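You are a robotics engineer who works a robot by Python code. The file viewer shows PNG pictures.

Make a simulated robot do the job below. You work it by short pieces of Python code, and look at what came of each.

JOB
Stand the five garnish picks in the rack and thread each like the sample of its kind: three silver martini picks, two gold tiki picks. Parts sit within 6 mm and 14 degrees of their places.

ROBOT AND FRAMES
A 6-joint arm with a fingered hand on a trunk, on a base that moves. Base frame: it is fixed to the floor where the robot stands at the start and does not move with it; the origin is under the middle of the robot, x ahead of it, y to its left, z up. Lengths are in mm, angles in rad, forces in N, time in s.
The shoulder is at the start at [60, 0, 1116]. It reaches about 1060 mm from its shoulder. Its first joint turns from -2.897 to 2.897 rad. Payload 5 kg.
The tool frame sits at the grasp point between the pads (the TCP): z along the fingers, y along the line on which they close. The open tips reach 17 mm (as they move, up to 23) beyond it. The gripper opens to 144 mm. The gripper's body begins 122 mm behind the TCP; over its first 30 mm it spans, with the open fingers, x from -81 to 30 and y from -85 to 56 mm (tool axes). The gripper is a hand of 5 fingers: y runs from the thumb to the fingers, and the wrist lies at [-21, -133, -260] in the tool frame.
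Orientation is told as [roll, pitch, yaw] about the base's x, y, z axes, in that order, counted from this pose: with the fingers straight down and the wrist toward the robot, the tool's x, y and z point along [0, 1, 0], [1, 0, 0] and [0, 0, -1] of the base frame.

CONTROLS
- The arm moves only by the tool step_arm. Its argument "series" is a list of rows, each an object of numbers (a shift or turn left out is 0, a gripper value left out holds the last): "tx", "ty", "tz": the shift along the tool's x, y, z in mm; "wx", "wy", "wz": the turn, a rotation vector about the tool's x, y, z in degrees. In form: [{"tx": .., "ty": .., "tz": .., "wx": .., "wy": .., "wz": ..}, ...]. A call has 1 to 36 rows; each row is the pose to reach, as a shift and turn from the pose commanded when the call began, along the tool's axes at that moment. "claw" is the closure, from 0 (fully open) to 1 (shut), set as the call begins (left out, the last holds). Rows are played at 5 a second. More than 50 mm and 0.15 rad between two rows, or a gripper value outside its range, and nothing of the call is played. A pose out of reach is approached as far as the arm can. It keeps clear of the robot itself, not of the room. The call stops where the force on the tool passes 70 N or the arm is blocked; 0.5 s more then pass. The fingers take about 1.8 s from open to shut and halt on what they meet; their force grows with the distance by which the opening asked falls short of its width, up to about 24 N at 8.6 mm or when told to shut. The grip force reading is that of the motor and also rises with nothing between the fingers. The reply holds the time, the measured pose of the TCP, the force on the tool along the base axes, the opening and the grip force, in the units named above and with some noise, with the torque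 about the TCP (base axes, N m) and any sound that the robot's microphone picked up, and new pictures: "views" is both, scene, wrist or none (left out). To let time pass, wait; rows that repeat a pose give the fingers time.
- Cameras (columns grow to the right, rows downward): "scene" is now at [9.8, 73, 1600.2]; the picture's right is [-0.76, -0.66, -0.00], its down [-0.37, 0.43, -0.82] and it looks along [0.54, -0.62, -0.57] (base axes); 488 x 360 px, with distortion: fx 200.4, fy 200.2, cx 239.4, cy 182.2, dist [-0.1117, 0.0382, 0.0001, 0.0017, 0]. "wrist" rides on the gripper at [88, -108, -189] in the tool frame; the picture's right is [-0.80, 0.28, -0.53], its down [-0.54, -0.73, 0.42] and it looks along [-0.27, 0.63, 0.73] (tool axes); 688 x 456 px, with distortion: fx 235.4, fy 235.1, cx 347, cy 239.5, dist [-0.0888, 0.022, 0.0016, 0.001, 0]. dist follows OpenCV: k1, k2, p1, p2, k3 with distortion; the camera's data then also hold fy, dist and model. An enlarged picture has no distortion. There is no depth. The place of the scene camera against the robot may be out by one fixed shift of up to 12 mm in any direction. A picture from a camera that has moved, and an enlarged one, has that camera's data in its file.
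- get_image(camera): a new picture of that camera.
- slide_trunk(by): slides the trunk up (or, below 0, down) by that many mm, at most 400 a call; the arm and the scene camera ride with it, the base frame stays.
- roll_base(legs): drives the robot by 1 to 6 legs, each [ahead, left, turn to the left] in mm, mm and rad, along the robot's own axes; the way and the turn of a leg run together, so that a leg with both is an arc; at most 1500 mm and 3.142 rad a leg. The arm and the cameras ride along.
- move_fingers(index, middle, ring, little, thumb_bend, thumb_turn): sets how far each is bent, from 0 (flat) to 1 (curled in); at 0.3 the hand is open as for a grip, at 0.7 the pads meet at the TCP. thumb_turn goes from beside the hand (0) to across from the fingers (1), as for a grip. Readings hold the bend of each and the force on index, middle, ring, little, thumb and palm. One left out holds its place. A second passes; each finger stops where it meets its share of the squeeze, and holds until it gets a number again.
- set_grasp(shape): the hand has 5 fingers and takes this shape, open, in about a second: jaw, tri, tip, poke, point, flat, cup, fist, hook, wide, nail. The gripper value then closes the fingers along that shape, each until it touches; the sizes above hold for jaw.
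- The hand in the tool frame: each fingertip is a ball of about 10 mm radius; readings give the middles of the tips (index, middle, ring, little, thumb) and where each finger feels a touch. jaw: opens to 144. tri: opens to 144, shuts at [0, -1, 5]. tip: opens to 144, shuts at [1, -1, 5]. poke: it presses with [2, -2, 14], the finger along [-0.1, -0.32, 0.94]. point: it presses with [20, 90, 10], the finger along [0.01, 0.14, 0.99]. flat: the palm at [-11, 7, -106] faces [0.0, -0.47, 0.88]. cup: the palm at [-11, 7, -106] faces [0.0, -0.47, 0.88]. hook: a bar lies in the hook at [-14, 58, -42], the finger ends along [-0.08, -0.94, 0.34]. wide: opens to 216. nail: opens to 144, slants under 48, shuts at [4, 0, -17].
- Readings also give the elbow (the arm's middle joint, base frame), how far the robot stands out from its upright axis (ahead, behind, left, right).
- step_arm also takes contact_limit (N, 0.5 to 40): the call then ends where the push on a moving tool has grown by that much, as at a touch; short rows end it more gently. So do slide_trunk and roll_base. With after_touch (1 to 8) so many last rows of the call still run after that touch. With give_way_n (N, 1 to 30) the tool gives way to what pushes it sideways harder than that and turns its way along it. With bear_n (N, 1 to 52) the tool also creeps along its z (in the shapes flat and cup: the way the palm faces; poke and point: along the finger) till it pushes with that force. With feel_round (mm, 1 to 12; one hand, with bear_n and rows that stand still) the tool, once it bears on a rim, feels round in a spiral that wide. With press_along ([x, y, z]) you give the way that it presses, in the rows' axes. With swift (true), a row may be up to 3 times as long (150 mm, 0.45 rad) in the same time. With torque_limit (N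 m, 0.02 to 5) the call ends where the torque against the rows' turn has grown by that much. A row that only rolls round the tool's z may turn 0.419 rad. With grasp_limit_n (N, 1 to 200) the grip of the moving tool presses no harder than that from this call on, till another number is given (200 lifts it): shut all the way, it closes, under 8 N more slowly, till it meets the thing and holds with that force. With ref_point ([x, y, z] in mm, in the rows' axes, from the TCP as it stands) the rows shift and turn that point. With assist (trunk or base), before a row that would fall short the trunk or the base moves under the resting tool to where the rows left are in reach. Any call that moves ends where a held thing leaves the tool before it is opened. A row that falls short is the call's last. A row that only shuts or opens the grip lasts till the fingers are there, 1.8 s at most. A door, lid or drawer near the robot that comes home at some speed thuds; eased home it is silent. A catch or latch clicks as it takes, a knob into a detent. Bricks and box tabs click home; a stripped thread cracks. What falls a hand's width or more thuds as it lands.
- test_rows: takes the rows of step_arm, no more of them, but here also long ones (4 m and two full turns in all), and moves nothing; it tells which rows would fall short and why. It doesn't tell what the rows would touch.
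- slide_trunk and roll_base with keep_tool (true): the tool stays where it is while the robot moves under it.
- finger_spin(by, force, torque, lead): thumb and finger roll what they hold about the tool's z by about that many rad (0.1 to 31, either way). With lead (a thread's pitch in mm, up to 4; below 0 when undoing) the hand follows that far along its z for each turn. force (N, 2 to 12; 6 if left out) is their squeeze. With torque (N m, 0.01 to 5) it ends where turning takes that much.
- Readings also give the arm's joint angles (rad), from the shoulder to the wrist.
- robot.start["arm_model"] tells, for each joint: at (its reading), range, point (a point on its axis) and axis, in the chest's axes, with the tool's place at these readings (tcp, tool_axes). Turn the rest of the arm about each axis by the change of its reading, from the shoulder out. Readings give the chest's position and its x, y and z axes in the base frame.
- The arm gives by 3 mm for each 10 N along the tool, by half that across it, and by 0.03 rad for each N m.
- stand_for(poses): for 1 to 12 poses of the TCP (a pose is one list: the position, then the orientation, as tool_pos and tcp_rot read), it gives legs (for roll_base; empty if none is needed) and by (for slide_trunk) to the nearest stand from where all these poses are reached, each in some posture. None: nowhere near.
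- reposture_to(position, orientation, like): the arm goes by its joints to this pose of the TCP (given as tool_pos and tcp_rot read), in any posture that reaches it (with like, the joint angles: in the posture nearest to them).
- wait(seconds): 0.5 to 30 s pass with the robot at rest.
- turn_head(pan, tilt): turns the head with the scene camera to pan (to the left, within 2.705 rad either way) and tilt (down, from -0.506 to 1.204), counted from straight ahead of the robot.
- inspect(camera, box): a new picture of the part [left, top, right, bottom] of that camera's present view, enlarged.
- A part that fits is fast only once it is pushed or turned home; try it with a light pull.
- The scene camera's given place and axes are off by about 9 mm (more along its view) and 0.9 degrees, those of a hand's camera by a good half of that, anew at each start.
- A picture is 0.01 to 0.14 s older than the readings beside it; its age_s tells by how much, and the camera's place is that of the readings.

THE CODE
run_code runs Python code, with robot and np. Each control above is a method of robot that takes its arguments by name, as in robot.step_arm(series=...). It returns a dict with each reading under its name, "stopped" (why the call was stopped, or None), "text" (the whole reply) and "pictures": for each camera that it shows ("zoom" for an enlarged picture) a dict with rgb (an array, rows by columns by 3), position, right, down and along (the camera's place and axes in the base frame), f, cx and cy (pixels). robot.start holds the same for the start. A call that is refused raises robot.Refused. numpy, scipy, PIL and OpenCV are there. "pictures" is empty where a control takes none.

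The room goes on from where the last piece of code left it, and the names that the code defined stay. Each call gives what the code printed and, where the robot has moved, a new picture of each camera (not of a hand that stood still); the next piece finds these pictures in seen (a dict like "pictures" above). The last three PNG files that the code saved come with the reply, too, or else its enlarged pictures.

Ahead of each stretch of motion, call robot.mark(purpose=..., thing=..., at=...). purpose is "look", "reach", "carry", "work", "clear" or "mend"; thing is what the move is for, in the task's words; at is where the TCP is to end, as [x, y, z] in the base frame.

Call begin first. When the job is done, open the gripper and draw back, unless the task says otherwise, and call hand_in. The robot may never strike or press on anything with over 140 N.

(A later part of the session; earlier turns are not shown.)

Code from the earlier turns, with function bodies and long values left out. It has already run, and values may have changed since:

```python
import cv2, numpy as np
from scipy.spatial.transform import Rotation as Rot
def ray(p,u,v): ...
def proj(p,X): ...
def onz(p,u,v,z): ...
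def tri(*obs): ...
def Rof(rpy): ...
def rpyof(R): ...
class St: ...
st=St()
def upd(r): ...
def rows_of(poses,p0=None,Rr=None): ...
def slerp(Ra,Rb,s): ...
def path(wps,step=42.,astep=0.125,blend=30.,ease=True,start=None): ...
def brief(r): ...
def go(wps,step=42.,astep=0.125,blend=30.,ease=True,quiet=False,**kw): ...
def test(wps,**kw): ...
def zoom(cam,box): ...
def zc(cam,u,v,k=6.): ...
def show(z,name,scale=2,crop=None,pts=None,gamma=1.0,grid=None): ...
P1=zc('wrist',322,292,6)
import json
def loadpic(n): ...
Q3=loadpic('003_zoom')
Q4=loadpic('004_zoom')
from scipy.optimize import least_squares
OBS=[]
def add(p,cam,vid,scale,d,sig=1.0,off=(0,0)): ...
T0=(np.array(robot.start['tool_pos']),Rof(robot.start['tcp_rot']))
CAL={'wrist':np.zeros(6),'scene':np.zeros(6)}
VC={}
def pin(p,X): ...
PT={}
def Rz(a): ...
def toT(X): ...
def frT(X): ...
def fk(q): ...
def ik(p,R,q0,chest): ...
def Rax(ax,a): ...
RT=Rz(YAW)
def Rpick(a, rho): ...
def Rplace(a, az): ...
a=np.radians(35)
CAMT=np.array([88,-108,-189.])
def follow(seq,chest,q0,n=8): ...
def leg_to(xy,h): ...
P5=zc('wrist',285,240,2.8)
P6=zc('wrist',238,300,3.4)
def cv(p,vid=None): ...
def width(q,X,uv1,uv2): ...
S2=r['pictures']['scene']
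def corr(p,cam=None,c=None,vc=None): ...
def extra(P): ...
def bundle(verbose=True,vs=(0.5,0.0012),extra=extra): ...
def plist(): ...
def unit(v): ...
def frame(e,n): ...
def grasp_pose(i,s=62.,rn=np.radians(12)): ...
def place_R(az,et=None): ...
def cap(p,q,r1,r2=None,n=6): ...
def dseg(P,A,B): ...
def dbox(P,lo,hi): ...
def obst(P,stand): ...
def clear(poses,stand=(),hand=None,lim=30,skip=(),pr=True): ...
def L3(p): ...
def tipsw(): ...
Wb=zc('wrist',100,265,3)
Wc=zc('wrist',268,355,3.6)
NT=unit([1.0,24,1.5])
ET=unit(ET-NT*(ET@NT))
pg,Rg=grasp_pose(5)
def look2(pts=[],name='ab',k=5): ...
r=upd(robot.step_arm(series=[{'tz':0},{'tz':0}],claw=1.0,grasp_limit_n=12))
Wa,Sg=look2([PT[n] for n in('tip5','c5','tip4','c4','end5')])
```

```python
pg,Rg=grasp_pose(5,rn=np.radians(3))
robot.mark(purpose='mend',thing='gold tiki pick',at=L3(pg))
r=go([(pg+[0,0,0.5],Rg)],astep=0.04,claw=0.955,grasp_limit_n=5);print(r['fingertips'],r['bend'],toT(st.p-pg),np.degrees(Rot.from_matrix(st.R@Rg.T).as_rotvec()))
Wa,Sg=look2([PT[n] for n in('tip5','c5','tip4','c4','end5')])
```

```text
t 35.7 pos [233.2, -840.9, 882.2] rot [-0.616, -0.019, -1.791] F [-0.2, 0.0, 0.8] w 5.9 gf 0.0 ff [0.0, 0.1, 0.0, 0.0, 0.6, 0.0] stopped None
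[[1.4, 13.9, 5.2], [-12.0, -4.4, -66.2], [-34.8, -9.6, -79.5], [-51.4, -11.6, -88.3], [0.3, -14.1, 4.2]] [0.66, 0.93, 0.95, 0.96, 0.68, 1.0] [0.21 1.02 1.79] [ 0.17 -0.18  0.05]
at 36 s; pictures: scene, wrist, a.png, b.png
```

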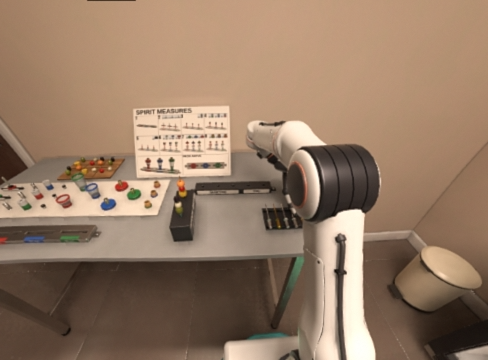

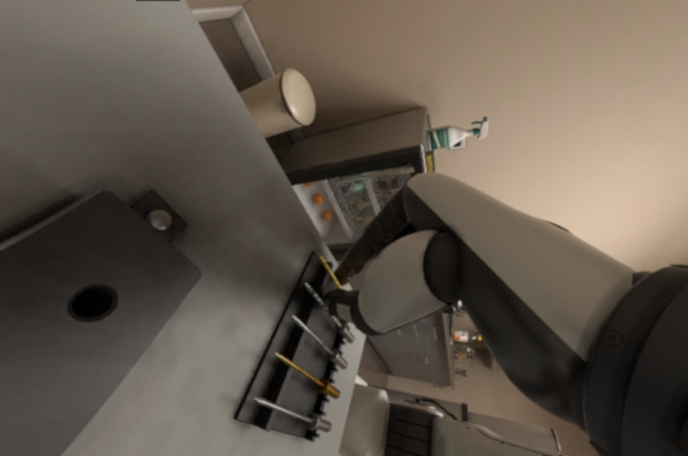

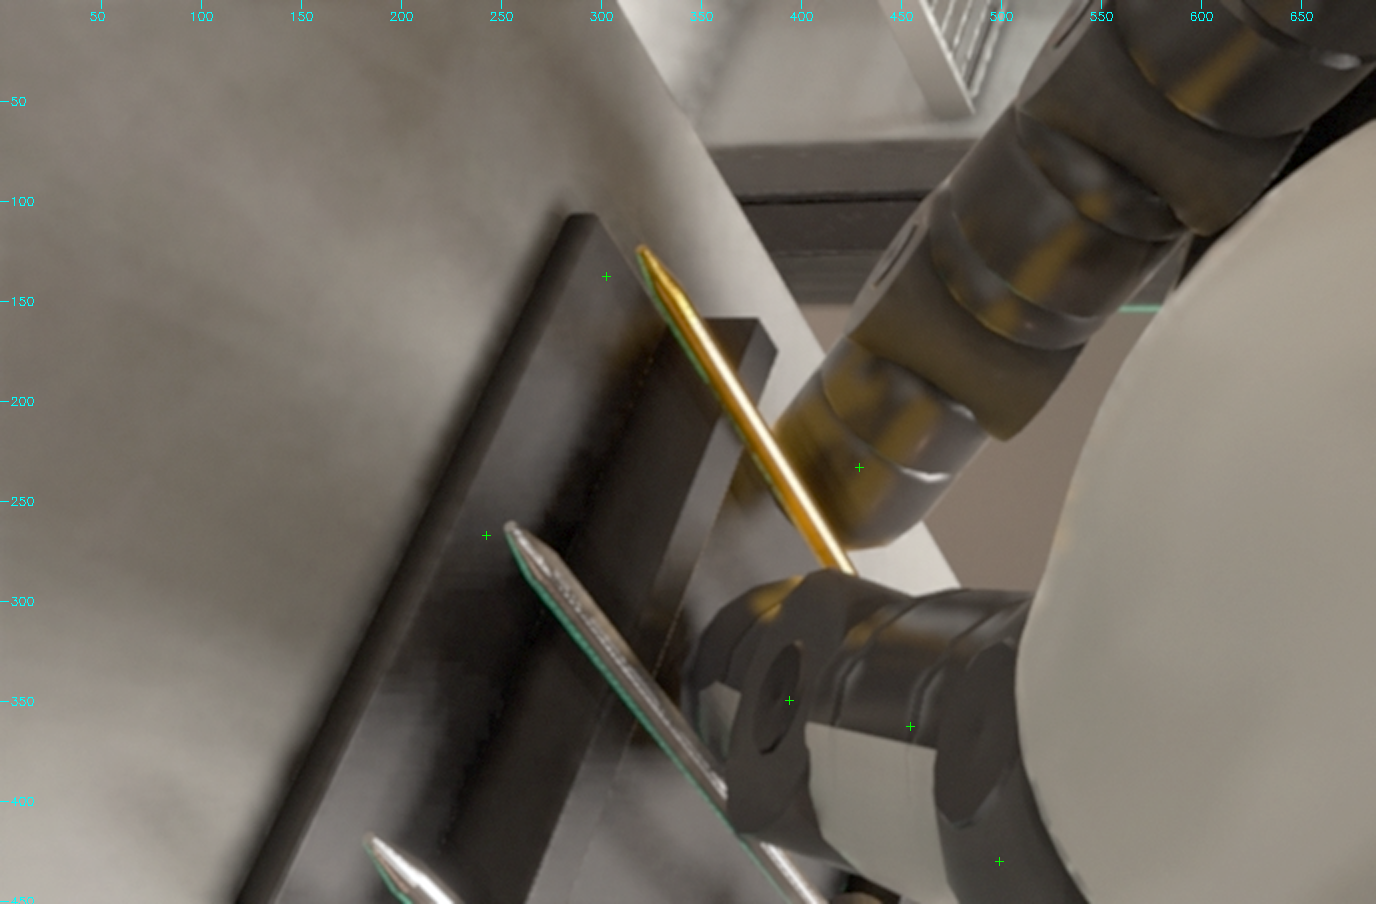

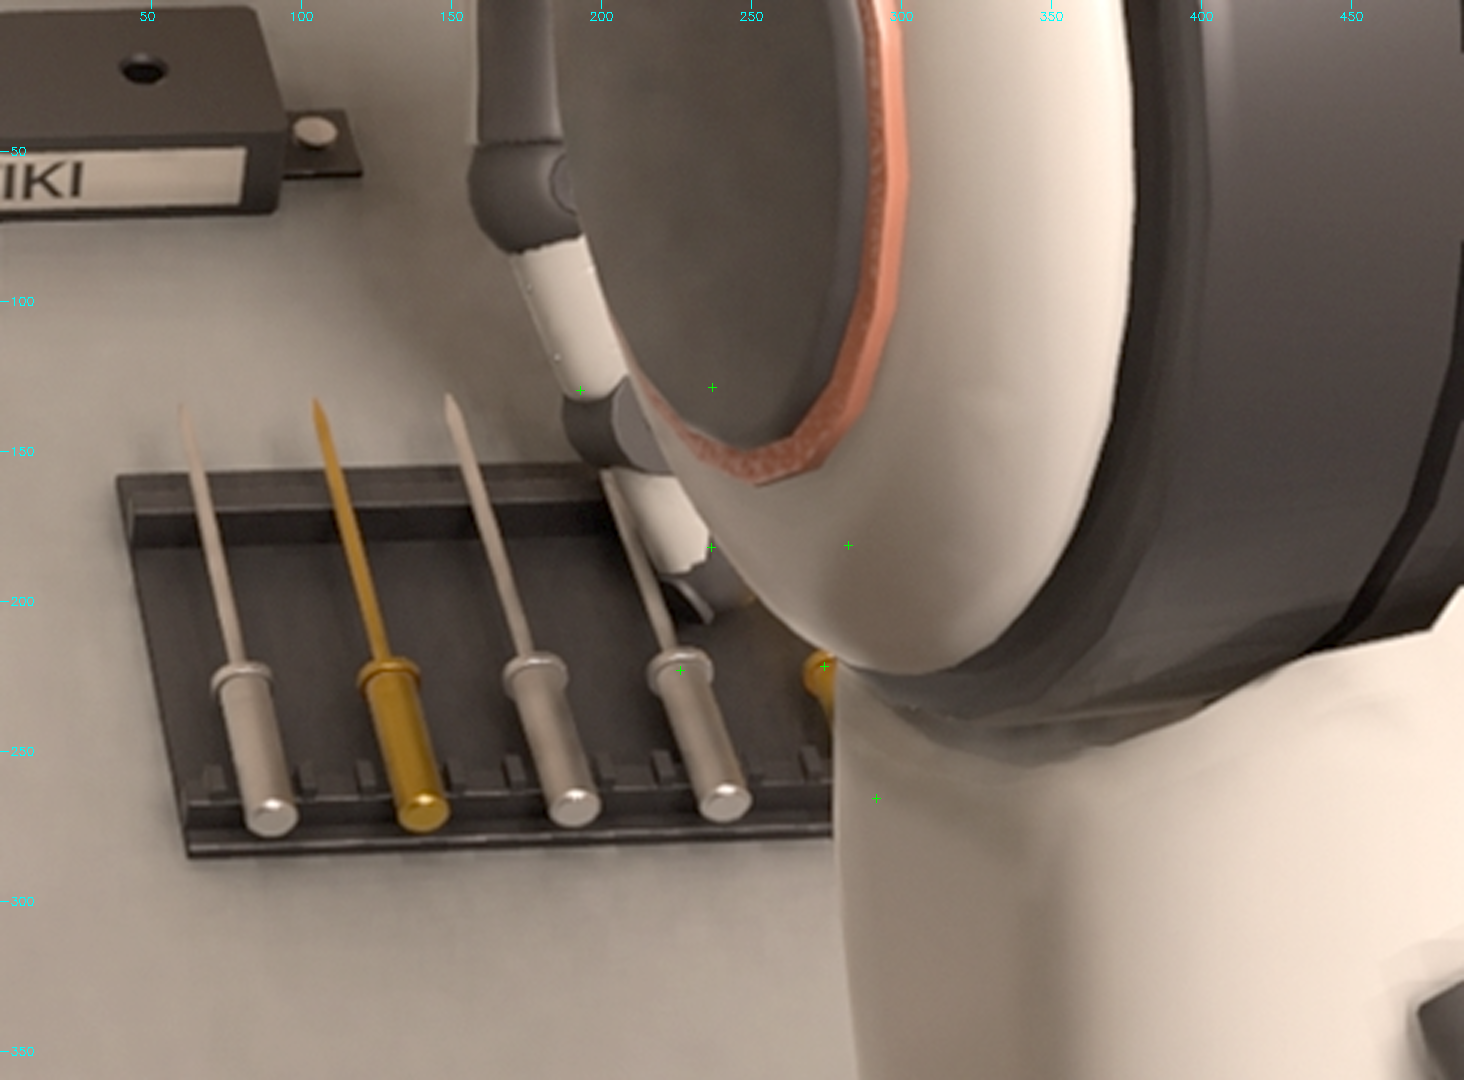

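```python
Wb=zc('wrist',120,265,3);Wc=zc('wrist',290,345,2.6)
show(Wb,'a',2,grid=50,gamma=0.6,pts=[pin(cv(Wb),PT[n]) for n in('h5','scrR')]);show(Wc,'b',2,grid=50,gamma=0.7,pts=[pin(cv(Wc),PT[n]) for n in('tip1','tip2','tip3','tip4','tip5','c1','c2','c3','c4','trayFL')])
print(Wb['position'],Wa['position'],st.p+st.R@CAMT);print(st.r['text'])
```

```text
[ 430.6 -774.6  983.2] [ 430.6 -774.6  983.2] [ 433.87 -773.15  983.55]
t: 35.7
tool_pos: [233.2, -840.9, 882.2]
tcp_rot: [-0.616, -0.019, -1.791]
wrist_force: [-0.2, 0.0, 0.8]
ft_torque: [0.03, -0.03, -0.01]
grip_width: 5.9
grip_force: 0.0
shape: tip
bend: [0.66, 0.93, 0.95, 0.96, 0.68, 1.0]
finger forces: [0.0, 0.1, 0.0, 0.0, 0.6, 0.0]
fingertips: [[1.4, 13.9, 5.2], [-12.0, -4.4, -66.2], [-34.8, -9.6, -79.5], [-51.4, -11.6, -88.3], [0.3, -14.1, 4.2]]
touch: [-, -, -, -, [4.7, -18.8, 17.1]]
joint angles: [-0.086, 0.424, 0.0, 1.496, -1.491, 2.335, 0.628]
elbow: [-5.4, -692.1, 1207.4]
joints allow a turn about the tool's z of: [0.349, -3.142]
trunk travel left (down, up): [-310.0, 280.0]
robot x, y, heading: [-241.6, -656.6, -0.198]
stands out: [719.0, 319.0, 319.0, 319.0]
chest position: [-243.5, -653.6, 901.2]
chest axes: [[0.9794, -0.2018, -0.0012], [0.2018, 0.9794, -0.0005], [0.0012, 0.0002, 1.0]]
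head pan, tilt: [-0.052, 0.648]
at 36 s; pictures: a.png, b.png
```

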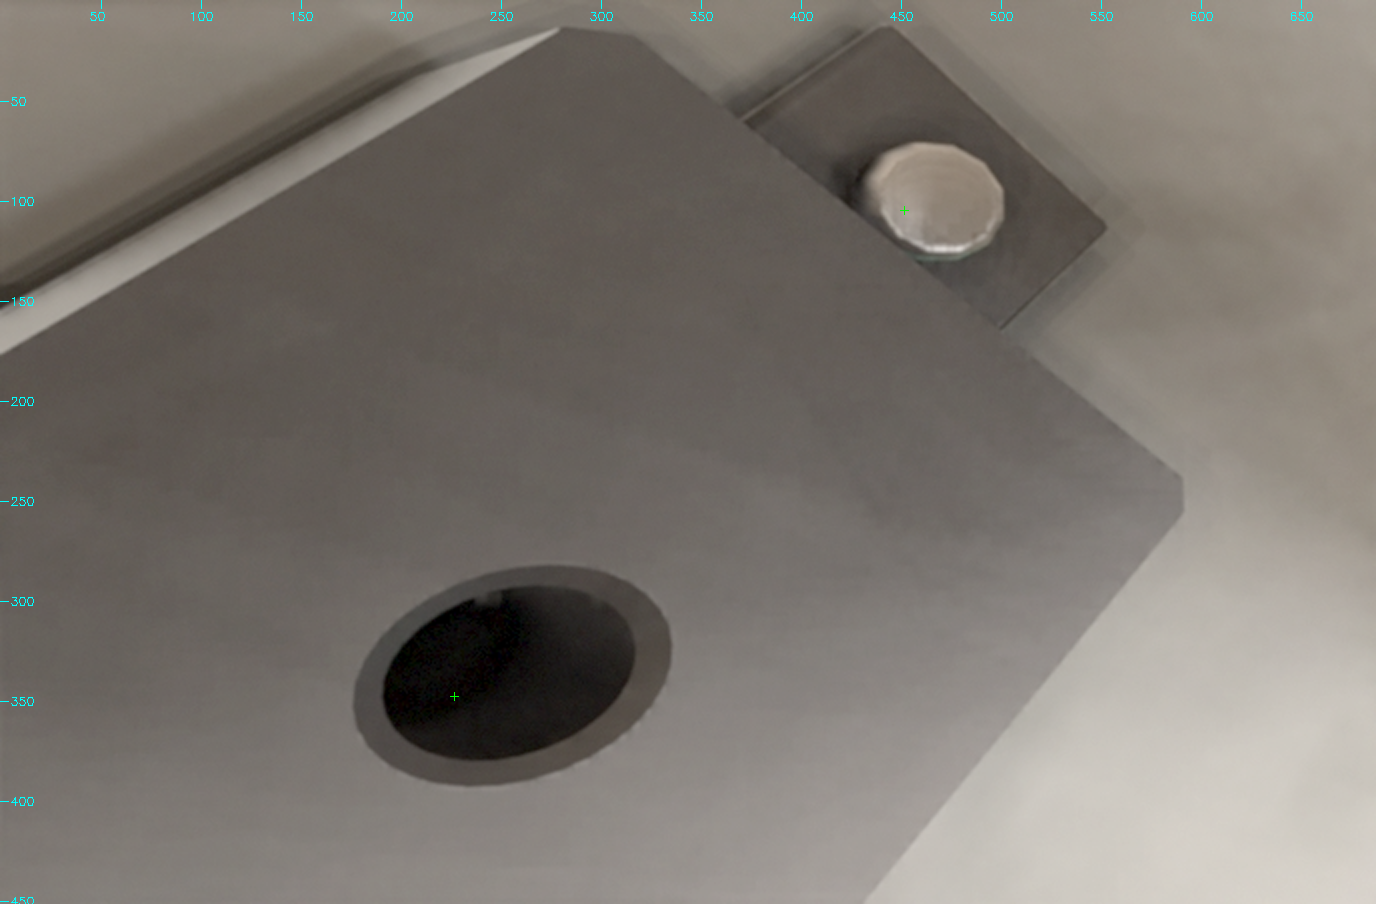

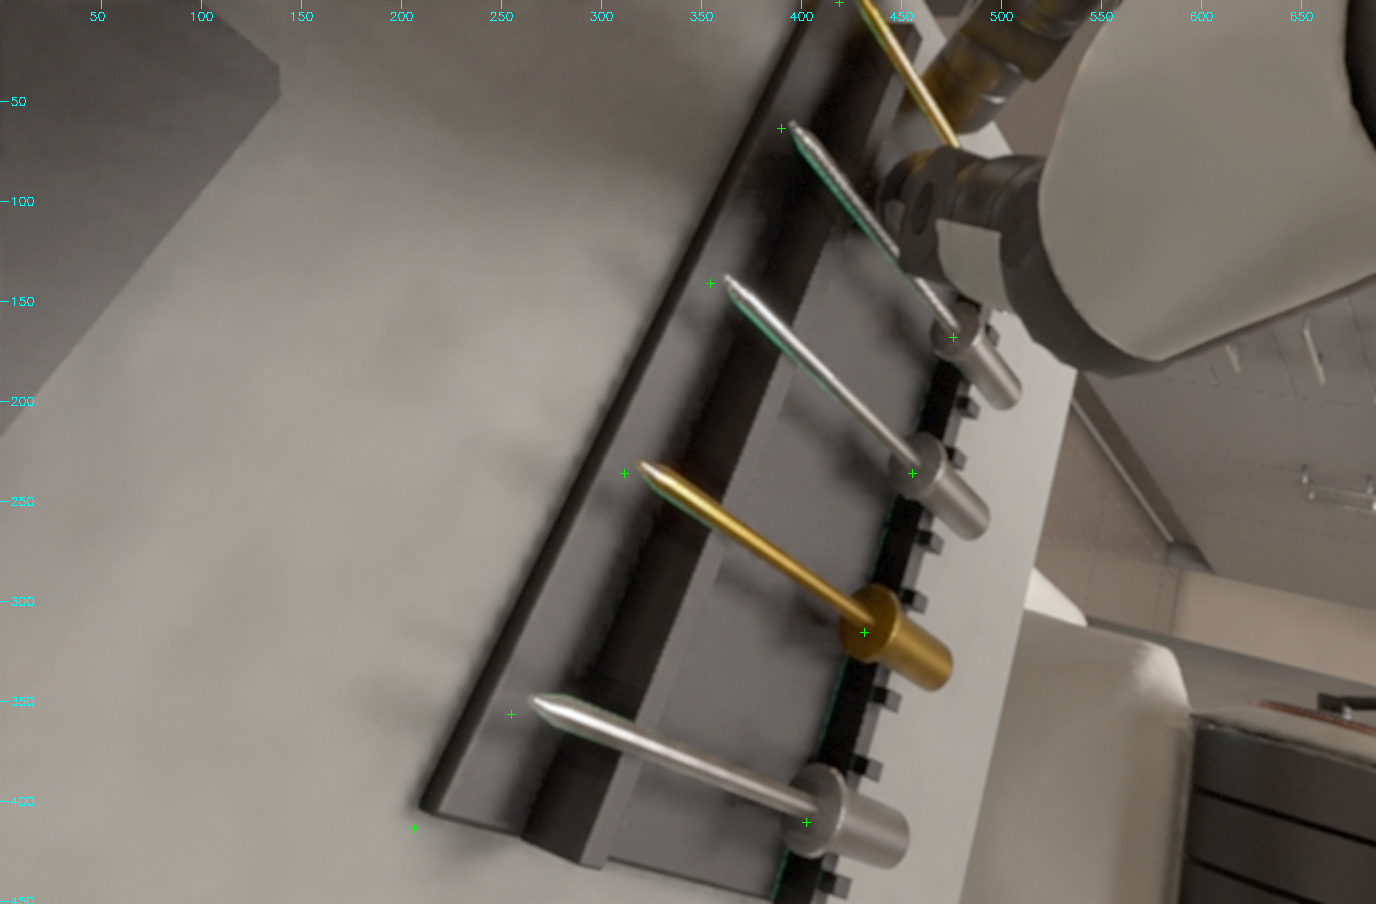

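```python
print('touch',toT(st.p+st.R@np.array([4.7,-18.8,17.1])),[toT(x) for x in tipsw()])
def camrel(p,T=None):
    T=T or p['tool'];M=np.array([p['right'],p['down'],p['along']]).T
    return T[1].T@(p['position']-T[0]),T[1].T@M
M0=camrel(Q3,T0)[1]
for n,p in (('Q3',Q3|{'tool':T0}),('P1',P1),('P5',P5),('P6',P6),('Wb',Wb),('Wa',Wa)):
    t,M=camrel(p);print(n,t,np.degrees(Rot.from_matrix(M@M0.T).as_rotvec()))
for o in OBS:
    if o[2]=='w4':
        t,M=camrel(o[0]);print('w4',t,np.degrees(Rot.from_matrix(M@M0.T).as_rotvec()));break
for i in range(3):
    p=robot.get_image(camera='wrist')['pictures']['wrist'];print(p['position'],p['right'],p['age_s'])
p=seen['wrist'];print(p['position'],p['right'],p['age_s'])
```

```text
touch [ 393.73 -757.25  865.17] [array([ 397.42, -789.78,  877.41]), array([ 397.53, -761.76,  878.33])]
Q3 [  88.19 -108.5  -189.41] [0. 0. 0.]
P1 [  88.74 -108.16 -188.38] [ 0.11 -0.16  0.04]
P5 [  88.14 -107.59 -188.66] [ 0.11 -0.14  0.04]
P6 [  86.86 -107.58 -189.17] [ 0.06 -0.07  0.01]
Wb [  85.88 -105.88 -187.02] [-0.03  0.13  0.06]
Wa [  85.88 -105.88 -187.02] [-0.03  0.13  0.06]
w4 [  87.45 -107.29 -188.13] [ 0.09 -0.02 -0.07]
[ 430.6 -774.6  983.2] [-0.39 -0.18  0.9 ] 0.024
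[ 430.6 -774.6  983.2] [-0.39 -0.18  0.9 ] 0.024
[ 430.6 -774.6  983.2] [-0.39 -0.18  0.9 ] 0.024
[ 430.6 -774.6  983.2] [-0.39 -0.18  0.9 ] 0.024
at 36 s; pictures: none, as the robot has not moved
```

```python
def resect(items,prior=(3,0.01)):
    """items: list of (pic, X, u, v); returns world correction (dt, rotvec about camera)"""
    def f(x):
        e=[(pin(corr(p,p['cam'],vc=x),X)-[u,v])/1.0 for p,X,u,v in items]
        return np.concatenate(e+[x[:3]/prior[0],x[3:]/prior[1]])
    s=least_squares(f,np.zeros(6),x_scale=[1,1,1,.002,.002,.002],loss='soft_l1');return s.x,s.fun[:-6]
it=[(Wb,PT[n],U/2,V/2) for n,(U,V) in dict(h5=(513,676),scrR=(941,198)).items()]+[(Wc,PT[n],U/2,V/2) for n,(U,V) in dict(tip4=(792,123),tip3=(726,277),tip2=(639,464),tip1=(531,701),c4=(957,332),c3=(920,467),c2=(875,623),c1=(820,811),trayFL=(438,812)).items()]
x,e=resect(it);print(x[:3],np.degrees(x[3:]),e)
print('tool-derived minus reported',st.p+st.R@np.array([88.2,-108.3,-189.2])-Wb['position'])
r=st.r;pf,Rf,_=fk(r['joint angles']);C=np.array(r['chest axes']).T
print('fk',C@pf+r['chest position'],st.p,np.degrees(Rot.from_matrix(C@Rf@st.R.T).as_rotvec()))
print(open('now.json').read()[:0])
```

```text
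[ 1.36  1.5  -1.78] [0.04 0.12 0.  ] [ 0.46 -0.16 -0.65  0.96  0.97 -0.57 -0.63 -0.99  0.86 -0.46 -0.04  0.15  2.08 -0.49  0.66 -0.8  -0.42  0.3  -0.92  0.32 -2.08  1.05]
tool-derived minus reported [3.61 1.68 0.39]
fk [ 233.29 -838.9   880.79] [ 233.2 -840.9  882.2] [-0.08 -0.01  0.1 ]
at 36 s; pictures: none, as the robot has not moved
```

```python
r=upd(robot.wait(seconds=0.5));print(r['text'])
p=robot.get_image(camera='wrist')['pictures']['wrist'];print(p['position'],st.p+st.R@np.array([88.2,-108.3,-189.2]))
```

```text
t: 36.2
tool_pos: [233.2, -841.1, 882.1]
tcp_rot: [-0.618, -0.019, -1.791]
wrist_force: [0.5, 0.9, 0.6]
mean force: [0.04, -0.21, 0.75]
ft_torque: [0.01, 0.0, -0.01]
grip_width: 5.9
grip_force: 0.1
shape: tip
bend: [0.66, 0.93, 0.95, 0.96, 0.68, 1.0]
finger forces: [0.1, 0.0, 0.1, 0.1, 0.7, 0.0]
fingertips: [[1.4, 13.9, 5.2], [-12.0, -4.4, -66.2], [-34.8, -9.6, -79.5], [-51.4, -11.6, -88.3], [0.3, -14.1, 4.2]]
touch: [-, -, -, -, [3.3, -18.5, 16.3]]
joint angles: [-0.084, 0.426, 0.0, 1.494, -1.492, 2.337, 0.625]
elbow: [-5.4, -692.1, 1207.4]
trunk travel left (down, up): [-310.0, 280.0]
robot x, y, heading: [-241.6, -656.7, -0.198]
stands out: [720.0, 319.0, 319.0, 319.0]
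chest position: [-243.5, -653.7, 901.2]
chest axes: [[0.9794, -0.2018, -0.0011], [0.2018, 0.9794, -0.0004], [0.0012, 0.0002, 1.0]]
head pan, tilt: [-0.052, 0.648]
[ 430.7 -774.9  983. ] [ 434.41 -773.17  983.13]
at 36 s; pictures: scene, wrist
```

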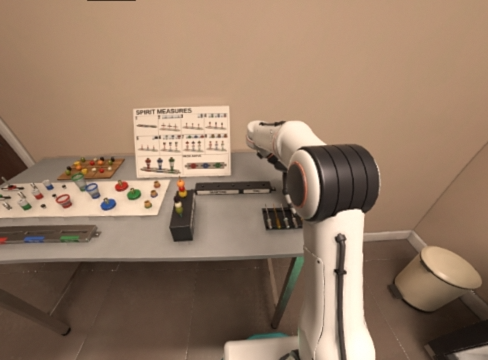

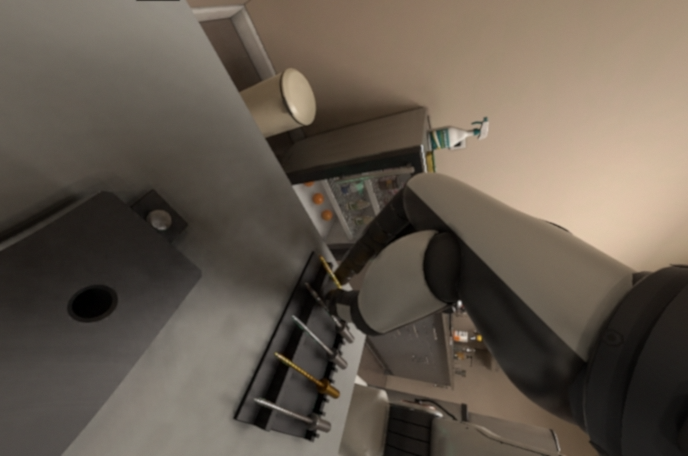

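```python
import glob
for f in sorted(glob.glob('pics/*_wrist.json')):
    d=json.load(open(f));print(f,d['position'],d['right'],d['along'])
```

```text
pics/000_wrist.json [-161.1, -281.8, 1358.8] [0.2821, -0.7967, 0.5344] [0.6272, -0.2683, -0.7312]
pics/001_wrist.json [-161.1, -281.8, 1358.8] [0.2821, -0.7967, 0.5344] [0.6272, -0.2683, -0.7312]
pics/008_wrist.json [-161.1, -281.8, 1358.8] [0.2821, -0.7967, 0.5344] [0.6272, -0.2683, -0.7312]
pics/010_wrist.json [43.8, -572.7, 1340.2] [0.1205, -0.8401, 0.5288] [0.5587, -0.3829, -0.7357]
pics/025_wrist.json [42.0, -574.8, 1340.4] [0.1167, -0.8366, 0.5352] [0.5533, -0.3927, -0.7346]
pics/028_wrist.json [42.0, -574.8, 1340.4] [0.1167, -0.8366, 0.5352] [0.5533, -0.3927, -0.7346]
pics/031_wrist.json [426.6, -817.7, 1122.2] [-0.4501, -0.4637, 0.7632] [-0.7205, -0.3163, -0.6171]
pics/037_wrist.json [427.6, -807.9, 1122.9] [-0.4465, -0.4639, 0.7652] [-0.7186, -0.3237, -0.6154]
pics/039_wrist.json [428.6, -807.4, 1122.9] [-0.447, -0.4629, 0.7654] [-0.7191, -0.3229, -0.6153]
pics/046_wrist.json [430.4, -793.9, 1009.0] [-0.4167, -0.2782, 0.8654] [-0.7706, -0.3969, -0.4986]
pics/049_wrist.json [430.4, -793.9, 1009.0] [-0.4167, -0.2782, 0.8654] [-0.7706, -0.3969, -0.4986]
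pics/053_wrist.json [429.3, -793.4, 995.3] [-0.4142, -0.319, 0.8524] [-0.7529, -0.4062, -0.5178]
pics/058_wrist.json [428.9, -794.2, 996.5] [-0.4143, -0.3158, 0.8536] [-0.7513, -0.4108, -0.5166]
pics/062_wrist.json [430.6, -774.6, 983.2] [-0.3933, -0.1838, 0.9009] [-0.7639, -0.4799, -0.4314]
pics/065_wrist.json [430.6, -774.6, 983.2] [-0.3933, -0.1838, 0.9009] [-0.7639, -0.4799, -0.4314]
pics/066_wrist.json [430.6, -774.6, 983.2] [-0.3933, -0.1838, 0.9009] [-0.7639, -0.4799, -0.4314]
pics/067_wrist.json [430.6, -774.6, 983.2] [-0.3933, -0.1838, 0.9009] [-0.7639, -0.4799, -0.4314]
pics/069_wrist.json [430.7, -774.9, 983.0] [-0.3921, -0.1855, 0.901] [-0.7642, -0.4795, -0.4313]
pics/070_wrist.json [430.7, -774.9, 983.0] [-0.3921, -0.1855, 0.901] [-0.7642, -0.4795, -0.4313]
at 36 s; pictures: none, as the robot has not moved
```

```python
def gray(p):
    if 'g' not in p: p['g']=cv2.cvtColor(p['rgb'],cv2.COLOR_RGB2GRAY).astype(np.float32)
    return p['g']
def projv(p,X):
    X=X-p['position'];z=X@p['along'];x=(X@p['right'])/z;y=(X@p['down'])/z
    if p.get('dist') is not None:
        k1,k2,p1,p2,k3=p['dist'];r2=x*x+y*y;d=1+k1*r2+k2*r2*r2+k3*r2**3
        x,y=x*d+2*p1*x*y+p2*(r2+2*x*x),y*d+p1*(r2+2*y*y)+2*p2*x*y
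    return np.stack([p['cx']+p['f']*x,p['cy']+p.get('fy',p['f'])*y],-1)
def ortho(q,X,half,res=0.15,ax=None,img=None):
    ax=ax if ax is not None else (RT@[0,-1.,0],RT@[-1.,0,0])
    n=int(round(half/res));g=np.arange(-n,n+1)*res
    P=np.array(X)+g[None,:,None]*ax[0]+g[:,None,None]*ax[1]
    uv=projv(q,P).astype(np.float32)
    return cv2.remap(gray(q) if img is None else img,uv[...,0],uv[...,1],cv2.INTER_CUBIC,borderMode=cv2.BORDER_REPLICATE)
def subpk(M):
    _,mx,_,(x,y)=cv2.minMaxLoc(M);dx=dy=0
    if 0<x<M.shape[1]-1: dx=(M[y,x-1]-M[y,x+1])/(2*(M[y,x-1]-2*M[y,x]+M[y,x+1])+1e-12)
    if 0<y<M.shape[0]-1: dy=(M[y-1,x]-M[y+1,x])/(2*(M[y-1,x]-2*M[y,x]+M[y+1,x])+1e-12)
    return x+dx,y+dy,mx
def match(qr,qc,X,half=8,search=6,res=0.2,ax=None):
    ax=ax if ax is not None else (RT@[0,-1.,0],RT@[-1.,0,0])
    A=ortho(qr,X,half,res,ax);B=ortho(qc,X,half+search,res,ax)
    x,y,mx=subpk(cv2.matchTemplate(B,A,cv2.TM_CCOEFF_NORMED));n=(B.shape[0]-A.shape[0])/2
    Xs=X+(x-n)*res*ax[0]+(y-n)*res*ax[1]
    return projv(qc,Xs),mx,Xs
def resect(items,prior=(3,0.004)):
    def f(x):
        e=[]
        for p,X,u,v in items:
            q=corr(p,p['cam'],vc=x);d=(X-q['position'])@q['along'];e.append((projv(q,X)-[u,v])/p['f']*d/0.2)
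        return np.concatenate(e+[x[:3]/prior[0],x[3:]/prior[1]])
    s=least_squares(f,np.zeros(6),x_scale=[1,1,1,.002,.002,.002],loss='soft_l1');return s.x,s.fun[:-6]*0.2
CAMT=np.array([88.2,-108.3,-189.2])
ref=loadpic('046_wrist')|{'cam':'wrist'};qr=cv(ref,'w4')
views={'046':([230.9,-841.6,897.3],[-0.625,0.101,-1.826]),'053':([232.8,-843.6,882.0],[-0.622,0.131,-1.791]),'058':([232.5,-844.7,880.1],[-0.624,0.129,-1.791]),'062':([233.2,-840.9,882.2],[-0.616,-0.019,-1.791]),'031':([236.4,-849.1,989.0],[-0.611,0.314,-1.778]),'039':([239.2,-840.8,990.4],[-0.613,0.311,-1.772])}
for k,(tp,tr) in views.items():
    c=loadpic(k+'_wrist')|{'cam':'wrist'};qc=cv(c);it=[]
    for n in ('h5','scrR','tip1','tip2','tip3','c1','c2','c3','trayFL'):
        uv,mx,_=match(qr,qc,PT[n]);
        if mx>0.7: it.append((c,PT[n],*uv))
    x,e=resect(it);Rr=Rof(tr);td=np.array(tp)+Rr@CAMT
    Rtrue=Rot.from_rotvec(x[3:]).as_matrix();Mc=np.array([c['right'],c['down'],c['along']]).T
    tcp=c['position']+x[:3]-Rtrue@Mc@M0.T@CAMT
    print(k,len(it),'true-camrep',x[:3],np.degrees(x[3:]),'true-toolderived',c['position']+x[:3]-td,'tcp true-read',tcp-tp,'rms',np.sqrt(np.mean(e**2)).round(2))
```

```text
046 9 true-camrep [-0.07  0.1  -0.15] [ 0.01  0.02 -0.01] true-toolderived [-1.5  -0.52 -0.68] tcp true-read [-1.54 -0.26 -0.73] rms 0.01
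053 9 true-camrep [-0.2   0.51  1.75] [-0.19 -0.27  0.02] true-toolderived [-1.76 -1.28 -0.59] tcp true-read [-1.44 -0.88 -1.32] rms 0.2
058 9 true-camrep [-0.83  0.35 -0.06] [-0.25 -0.23 -0.08] true-toolderived [-2.75 -1.37  1.25] tcp true-read [-2.07 -1.63  0.19] rms 0.22
062 9 true-camrep [0.51 3.37 1.44] [-0.45 -0.47  0.23] true-toolderived [-3.1   1.69  1.05] tcp true-read [-1.82  0.02 -0.34] rms 0.43
031 9 true-camrep [ 9.09 -0.6  -8.66] [0.29 2.19 0.11] true-toolderived [ 7.82 -1.26 -8.18] tcp true-read [ 2.79 -0.78 -0.73] rms 1.54
039 9 true-camrep [10.01 -1.27 -9.61] [ 0.29  2.58 -0.  ] true-toolderived [ 7.83 -1.53 -9.27] tcp true-read [ 2.11 -0.71 -0.79] rms 1.64
at 36 s; pictures: none, as the robot has not moved
```

```python
def orth(M):
    U,_,Vt=np.linalg.svd(M);return U@Vt
Q3['tool']=T0;Q4['tool']=T0
add(Wb,'wrist','w5',2,dict(h5=(513,676),scrR=(941,198)),2.0)
add(Wc,'wrist','w5',2,dict(tip4=(792,123),tip3=(726,277),tip2=(639,464),tip1=(531,701),c4=(957,332),c3=(920,467),c2=(875,623),c1=(820,811),trayFL=(438,812)),1.3)
seenv={}
for o in OBS:
    if o[1]=='wrist': seenv[o[2]]=camrel(o[0])[1]
MC=orth(np.mean(list(seenv.values()),0))
def corr(p,cam=None,c=None,vc=None):
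    cam=cam or p.get('cam'); c=CAL[cam] if c is None else c
    if '_M' not in p:
        M=orth(np.array([p['right'],p['down'],p['along']],float).T);pos=np.array(p['position'],float)
        if cam=='wrist' and 'tool' in p:
            M=orth(0.5*M+0.5*p['tool'][1]@MC);pos=p['tool'][0]+M@MC.T@CAMT
        p['_M']=M;p['_p']=pos
    M=p['_M'];pos=p['_p']
    M2=M@Rot.from_rotvec(c[3:6]).as_matrix(); pos=pos+M@c[:3]
    if len(c)>6: pos=pos+c[6:9]
    if vc is not None:
        M2=Rot.from_rotvec(vc[3:]).as_matrix()@M2; pos=pos+vc[:3]
    q=dict(p);q.update(position=pos,right=M2[:,0],down=M2[:,1],along=M2[:,2]);return q
for o in OBS: o[0].pop('_M',None)
bundle(vs=(0.6,0.0015));plist();print(toT(PT['trayFL']))
```

```text
wrist [ 4.66  1.16 -4.9 ] [-0.04  0.   -0.4 ] sd [0.78 0.86 1.26] [0.12 0.1  0.15]
scene [-2.72  7.87 -2.31] [0.31 0.52 0.13] [-9.14  2.26 -6.02] sd [3.   5.15 4.34] [0.13 0.14 0.14]
sd c5 [0.75 0.65 0.93] sd h5 [1.02 0.89 1.08]
rms 0.4575454146011051
   ('s1', 'blkNL', array([1.91, 1.13]))
   ('tool', 'wrist[-15.7  81.9   5.7]', array([0.26, 0.22]))
   ('tool', 'wrist[ 9.7 81.4  4.2]', array([ 0.14, -0.46]))
   ('tool', 'wrist[ 2.1 14.   5.9]', array([ 0.37, -0.35]))
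   ('tool', 'scene[  0.2 -17.5   4.2]', array([-0.52,  0.1 ]))
s1 [ 0.04 -0.04  0.02] [-0.02 -0.01  0.04]
s2 [-0.16 -0.08 -0.02] [-0.02  0.02 -0.09]
w0 [ 0.11 -0.21  0.19] [-0.07 -0.02  0.06]
w1 [ 0.02  0.16 -0.15] [ 0.06  0.02 -0.  ]
w3 [0.32 0.09 1.02] [ 0.01 -0.01 -0.03]
w4 [ 0.12  0.01 -0.08] [0.01 0.03 0.01]
w5 [-0.48  0.06 -0.9 ] [-0.02 -0.03 -0.02]
h [ 555.2 -432.2  884.4] [ 554.3 -492.4  884.4] [ 553.5 -552.2  884.4] [ 552.6 -612.3  884.4] [ 551.6 -672.2  884.4]
c [ 369.6 -663.4  877.3] [ 369.  -691.4  877.3] [ 368.5 -719.4  877.3] [ 368.1 -747.4  877.2] [ 367.6 -775.3  877.3]
tip [ 448.7 -664.6  876.4] [ 448.  -692.7  876.5] [ 447.6 -720.7  876.4] [ 447.2 -748.8  876.4] [ 446.8 -776.7  876.4]
end [ 336.8 -663.1  877.2] [ 336.5 -691.   877.1] [ 336.2 -718.9  877.2] [ 335.8 -746.8  877.1] [ 335.3 -774.8  877.1]
[ 440.85 -651.07  863.03]
at 36 s; pictures: none, as the robot has not moved
```

```python
Wa=zc('wrist',325,275,5);q=cv(Wa,'w5')
tp=onz(q,643/2,247/2,876.4);sh=onz(q,848/2,574/2,876.8);print(toT(tp),toT(sh),[toT(x+VC['w5'][:3]) for x in tipsw()])
show(Wa,'a',2,grid=50,gamma=0.7,pts=[pin(cv(Wa),x) for x in tipsw()]+[pin(q,PT[n]) for n in ('tip4','tip5')])
```

```text
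[ 446.16 -779.78  876.4 ] [ 393.05 -778.19  876.8 ] [array([ 396.97, -790.02,  876.42]), array([ 397.08, -762.  ,  877.34])]
at 36 s; pictures: a.png
```

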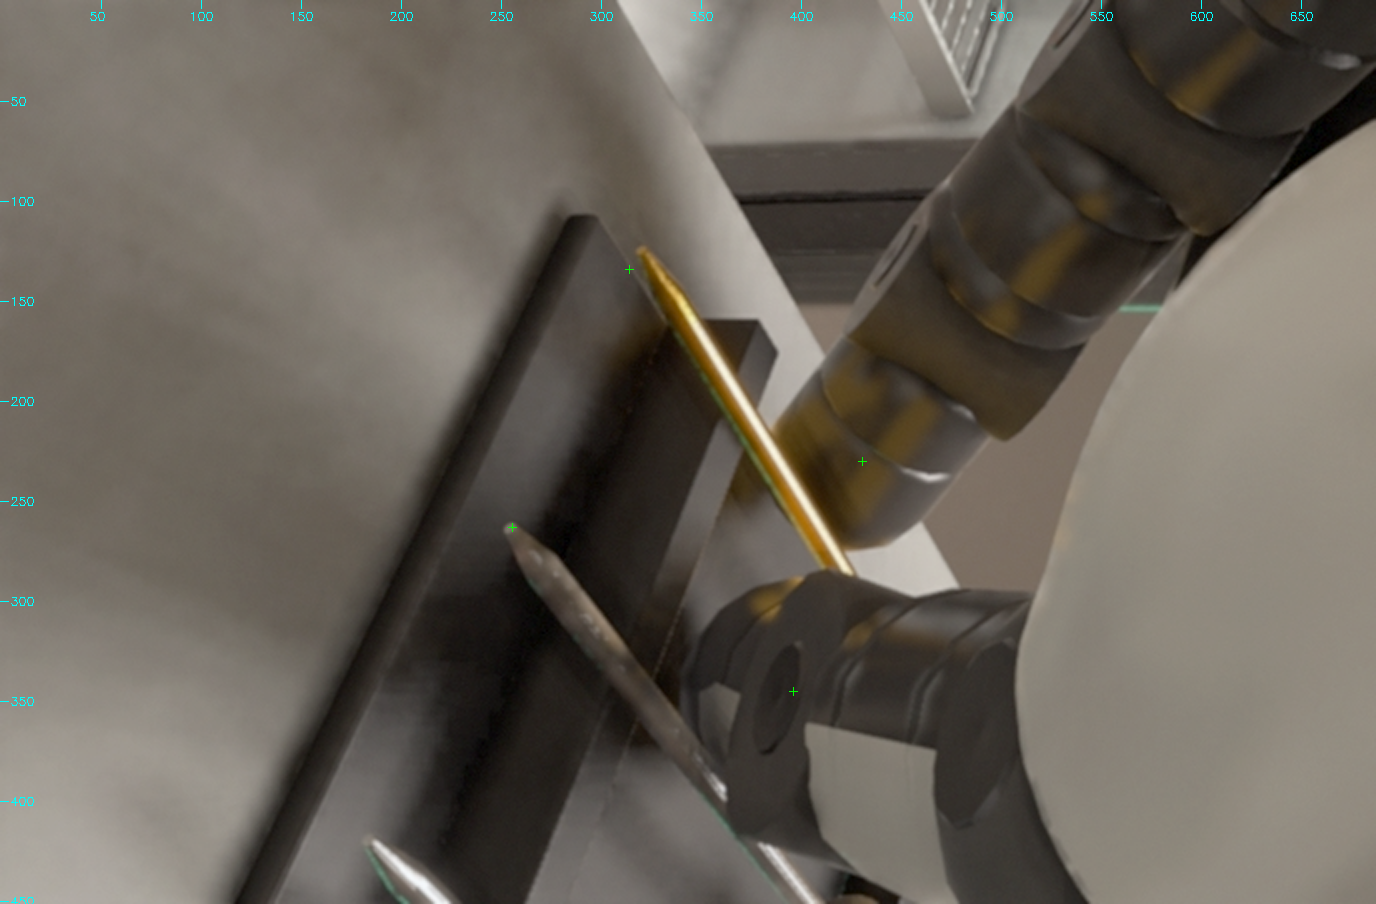

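```python
r=upd(robot.step_arm(series=[{'tz':0},{'tz':0}],claw=0.977,grasp_limit_n=4));print(r['text'])
Wa,Sg=look2([PT[n] for n in('tip5','tip4')])
```

```text
t: 36.9
tool_pos: [231.1, -841.1, 881.3]
tcp_rot: [-0.615, -0.018, -1.792]
wrist_force: [0.5, -0.7, 2.1]
mean force: [0.34, 0.3, 1.73]
ft_torque: [0.0, 0.01, -0.01]
grip_width: 1.2
grip_force: 0.2
shape: tip
bend: [0.67, 0.93, 0.95, 0.96, 0.69, 1.0]
finger forces: [0.1, 0.0, 0.0, 0.0, 1.9, 0.1]
fingertips: [[0.9, 11.7, 6.2], [-12.0, -4.4, -66.2], [-34.8, -9.6, -79.5], [-51.4, -11.6, -88.3], [-1.7, -12.7, 4.6]]
touch: [-, -, -, -, [3.4, -18.0, 17.8]]
joint angles: [-0.084, 0.422, 0.0, 1.497, -1.489, 2.334, 0.627]
elbow: [-6.3, -691.5, 1209.0]
joints allow a turn about the tool's z of: [0.349, -3.142]
trunk travel left (down, up): [-310.0, 280.0]
robot x, y, heading: [-241.6, -656.7, -0.198]
stands out: [719.0, 319.0, 319.0, 319.0]
chest position: [-243.6, -653.7, 901.2]
chest axes: [[0.9794, -0.2018, -0.0011], [0.2018, 0.9794, -0.0005], [0.0012, 0.0002, 1.0]]
head pan, tilt: [-0.052, 0.648]
at 37 s; pictures: scene, wrist, a.png, b.png
```

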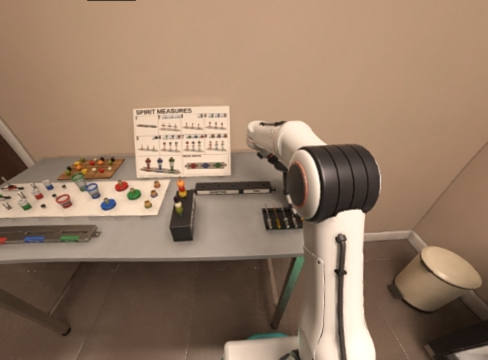

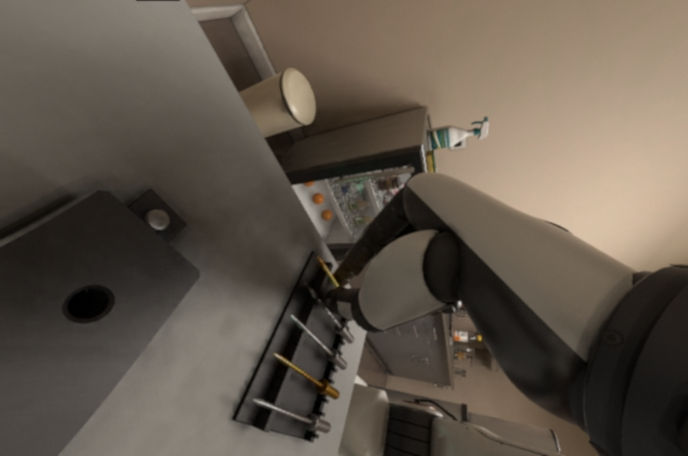

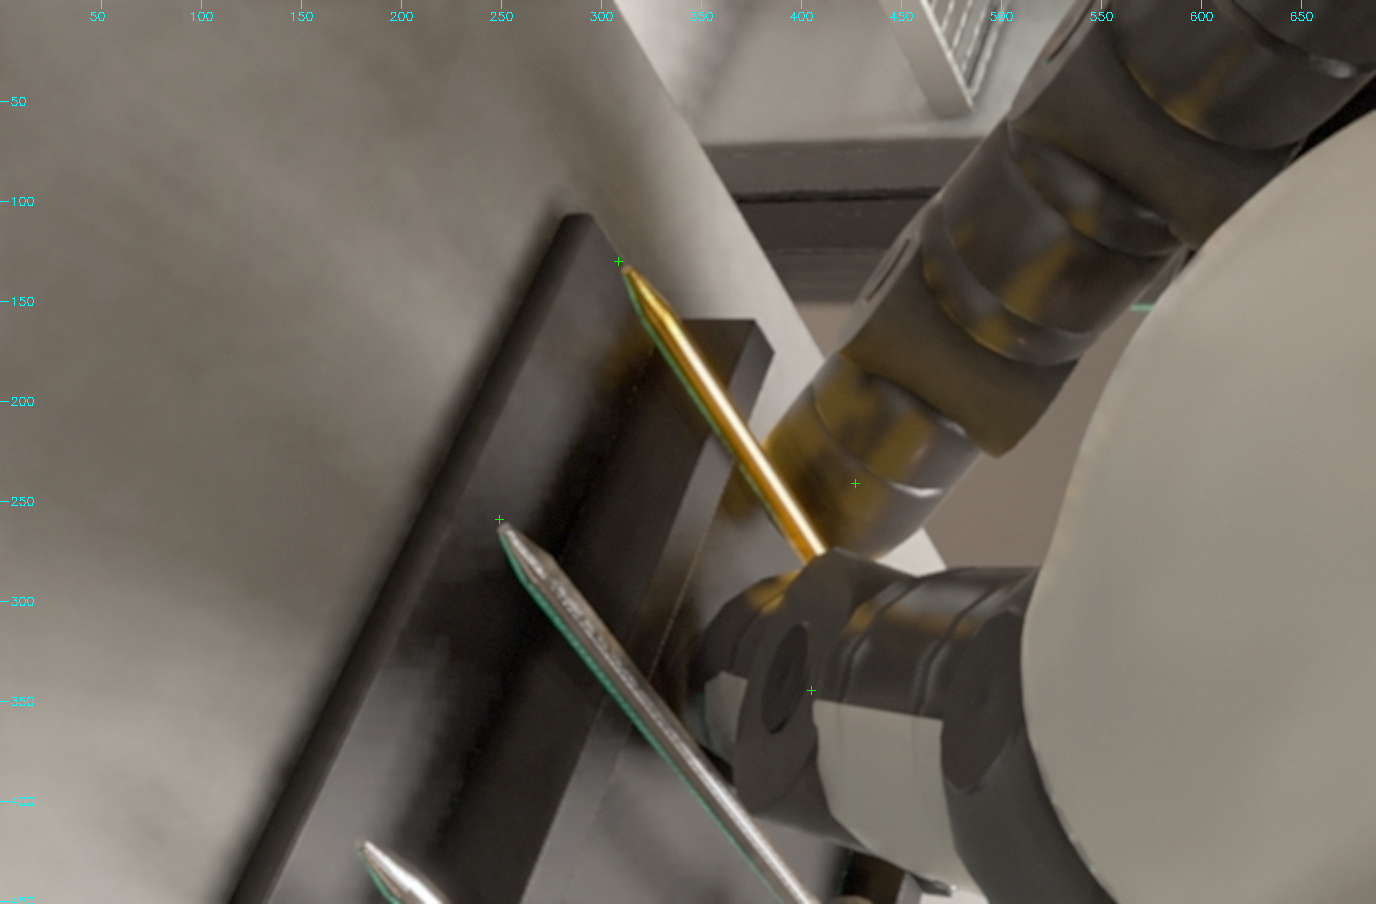

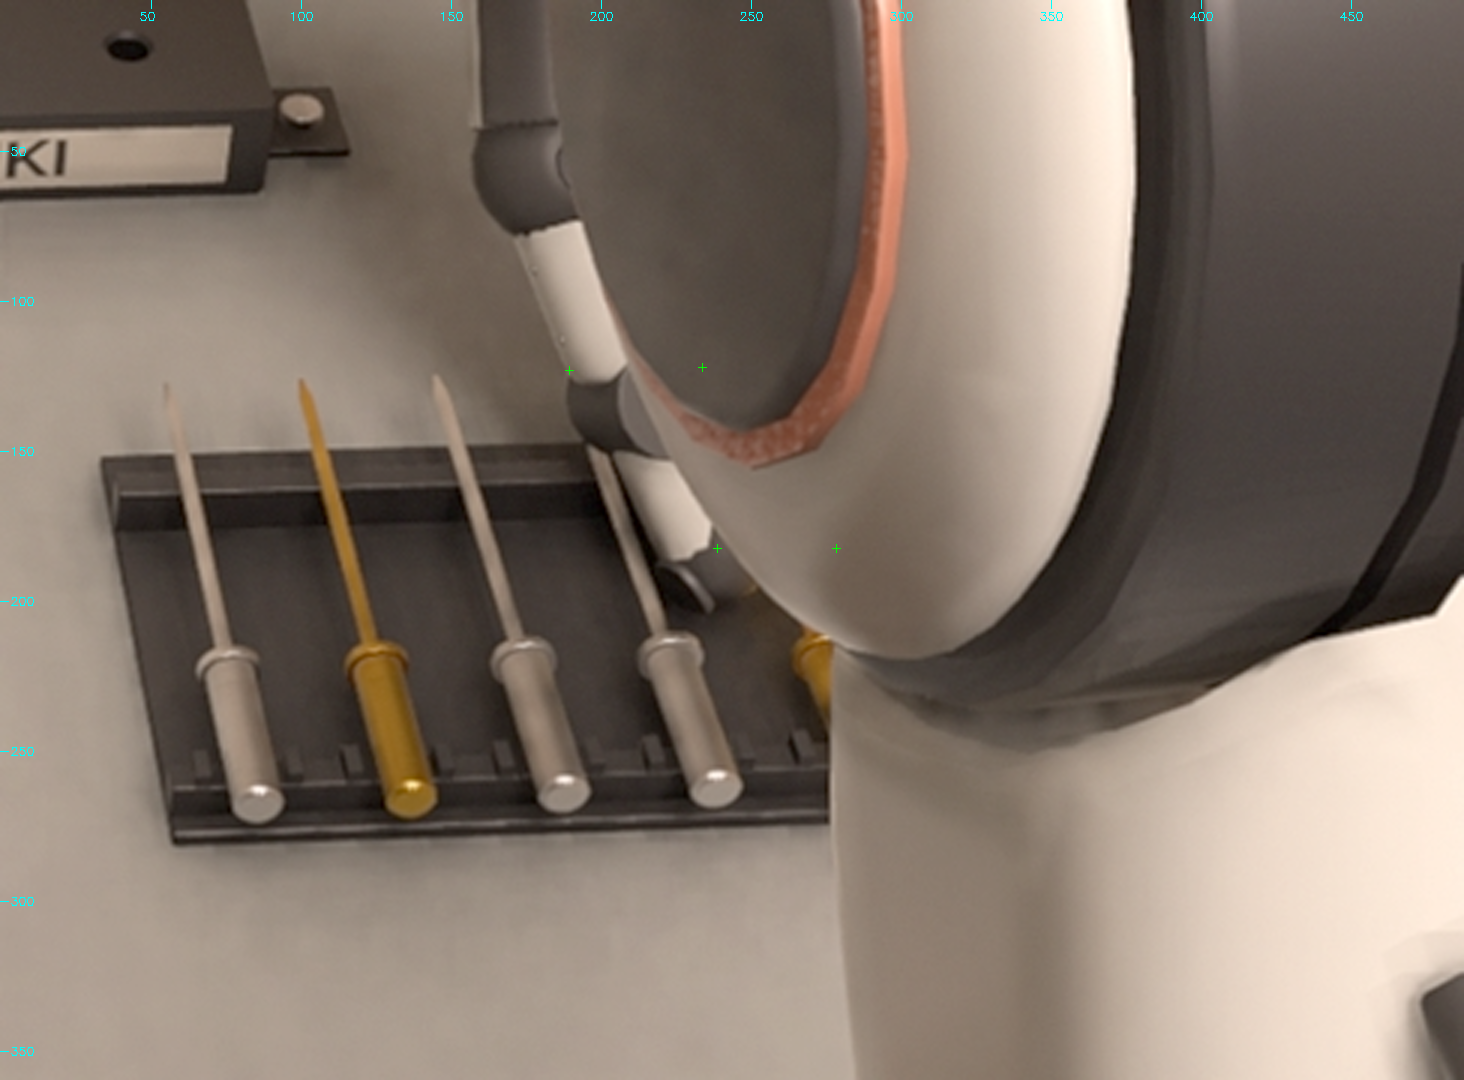

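```python
r=upd(robot.step_arm(series=[{'tz':0},{'tz':0}],claw=0.99,grasp_limit_n=4));print(r['text'])
Wa,Sg=look2([PT[n] for n in('tip5','tip4')])
```

```text
t: 37.8
tool_pos: [231.1, -841.4, 881.3]
tcp_rot: [-0.616, -0.02, -1.792]
wrist_force: [0.4, 0.3, 0.4]
mean force: [0.28, -0.07, 1.8]
ft_torque: [-0.03, 0.0, -0.02]
grip_width: 0.0
grip_force: 2.5
shape: tip
bend: [0.66, 0.97, 0.98, 0.99, 0.7, 1.0]
finger forces: [4.5, 0.0, 0.0, 0.0, 4.5, 0.0]
fingertips: [[1.6, 9.1, 7.1], [-12.0, -5.0, -75.7], [-34.9, -9.3, -85.3], [-51.1, -11.0, -92.7], [-1.3, -10.4, 5.5]]
touch: [[1.0, 1.1, 6.1], -, -, -, [-0.1, -2.4, 5.1]]
joint angles: [-0.084, 0.422, 0.0, 1.497, -1.491, 2.334, 0.627]
elbow: [-6.3, -691.5, 1209.0]
joints allow a turn about the tool's z of: [0.349, -3.142]
trunk travel left (down, up): [-310.0, 280.0]
robot x, y, heading: [-241.6, -656.7, -0.198]
stands out: [719.0, 319.0, 319.0, 319.0]
chest position: [-243.6, -653.7, 901.2]
chest axes: [[0.9794, -0.2019, -0.0011], [0.2019, 0.9794, -0.0004], [0.0012, 0.0002, 1.0]]
head pan, tilt: [-0.052, 0.648]
at 38 s; pictures: scene, wrist, a.png, b.png
```

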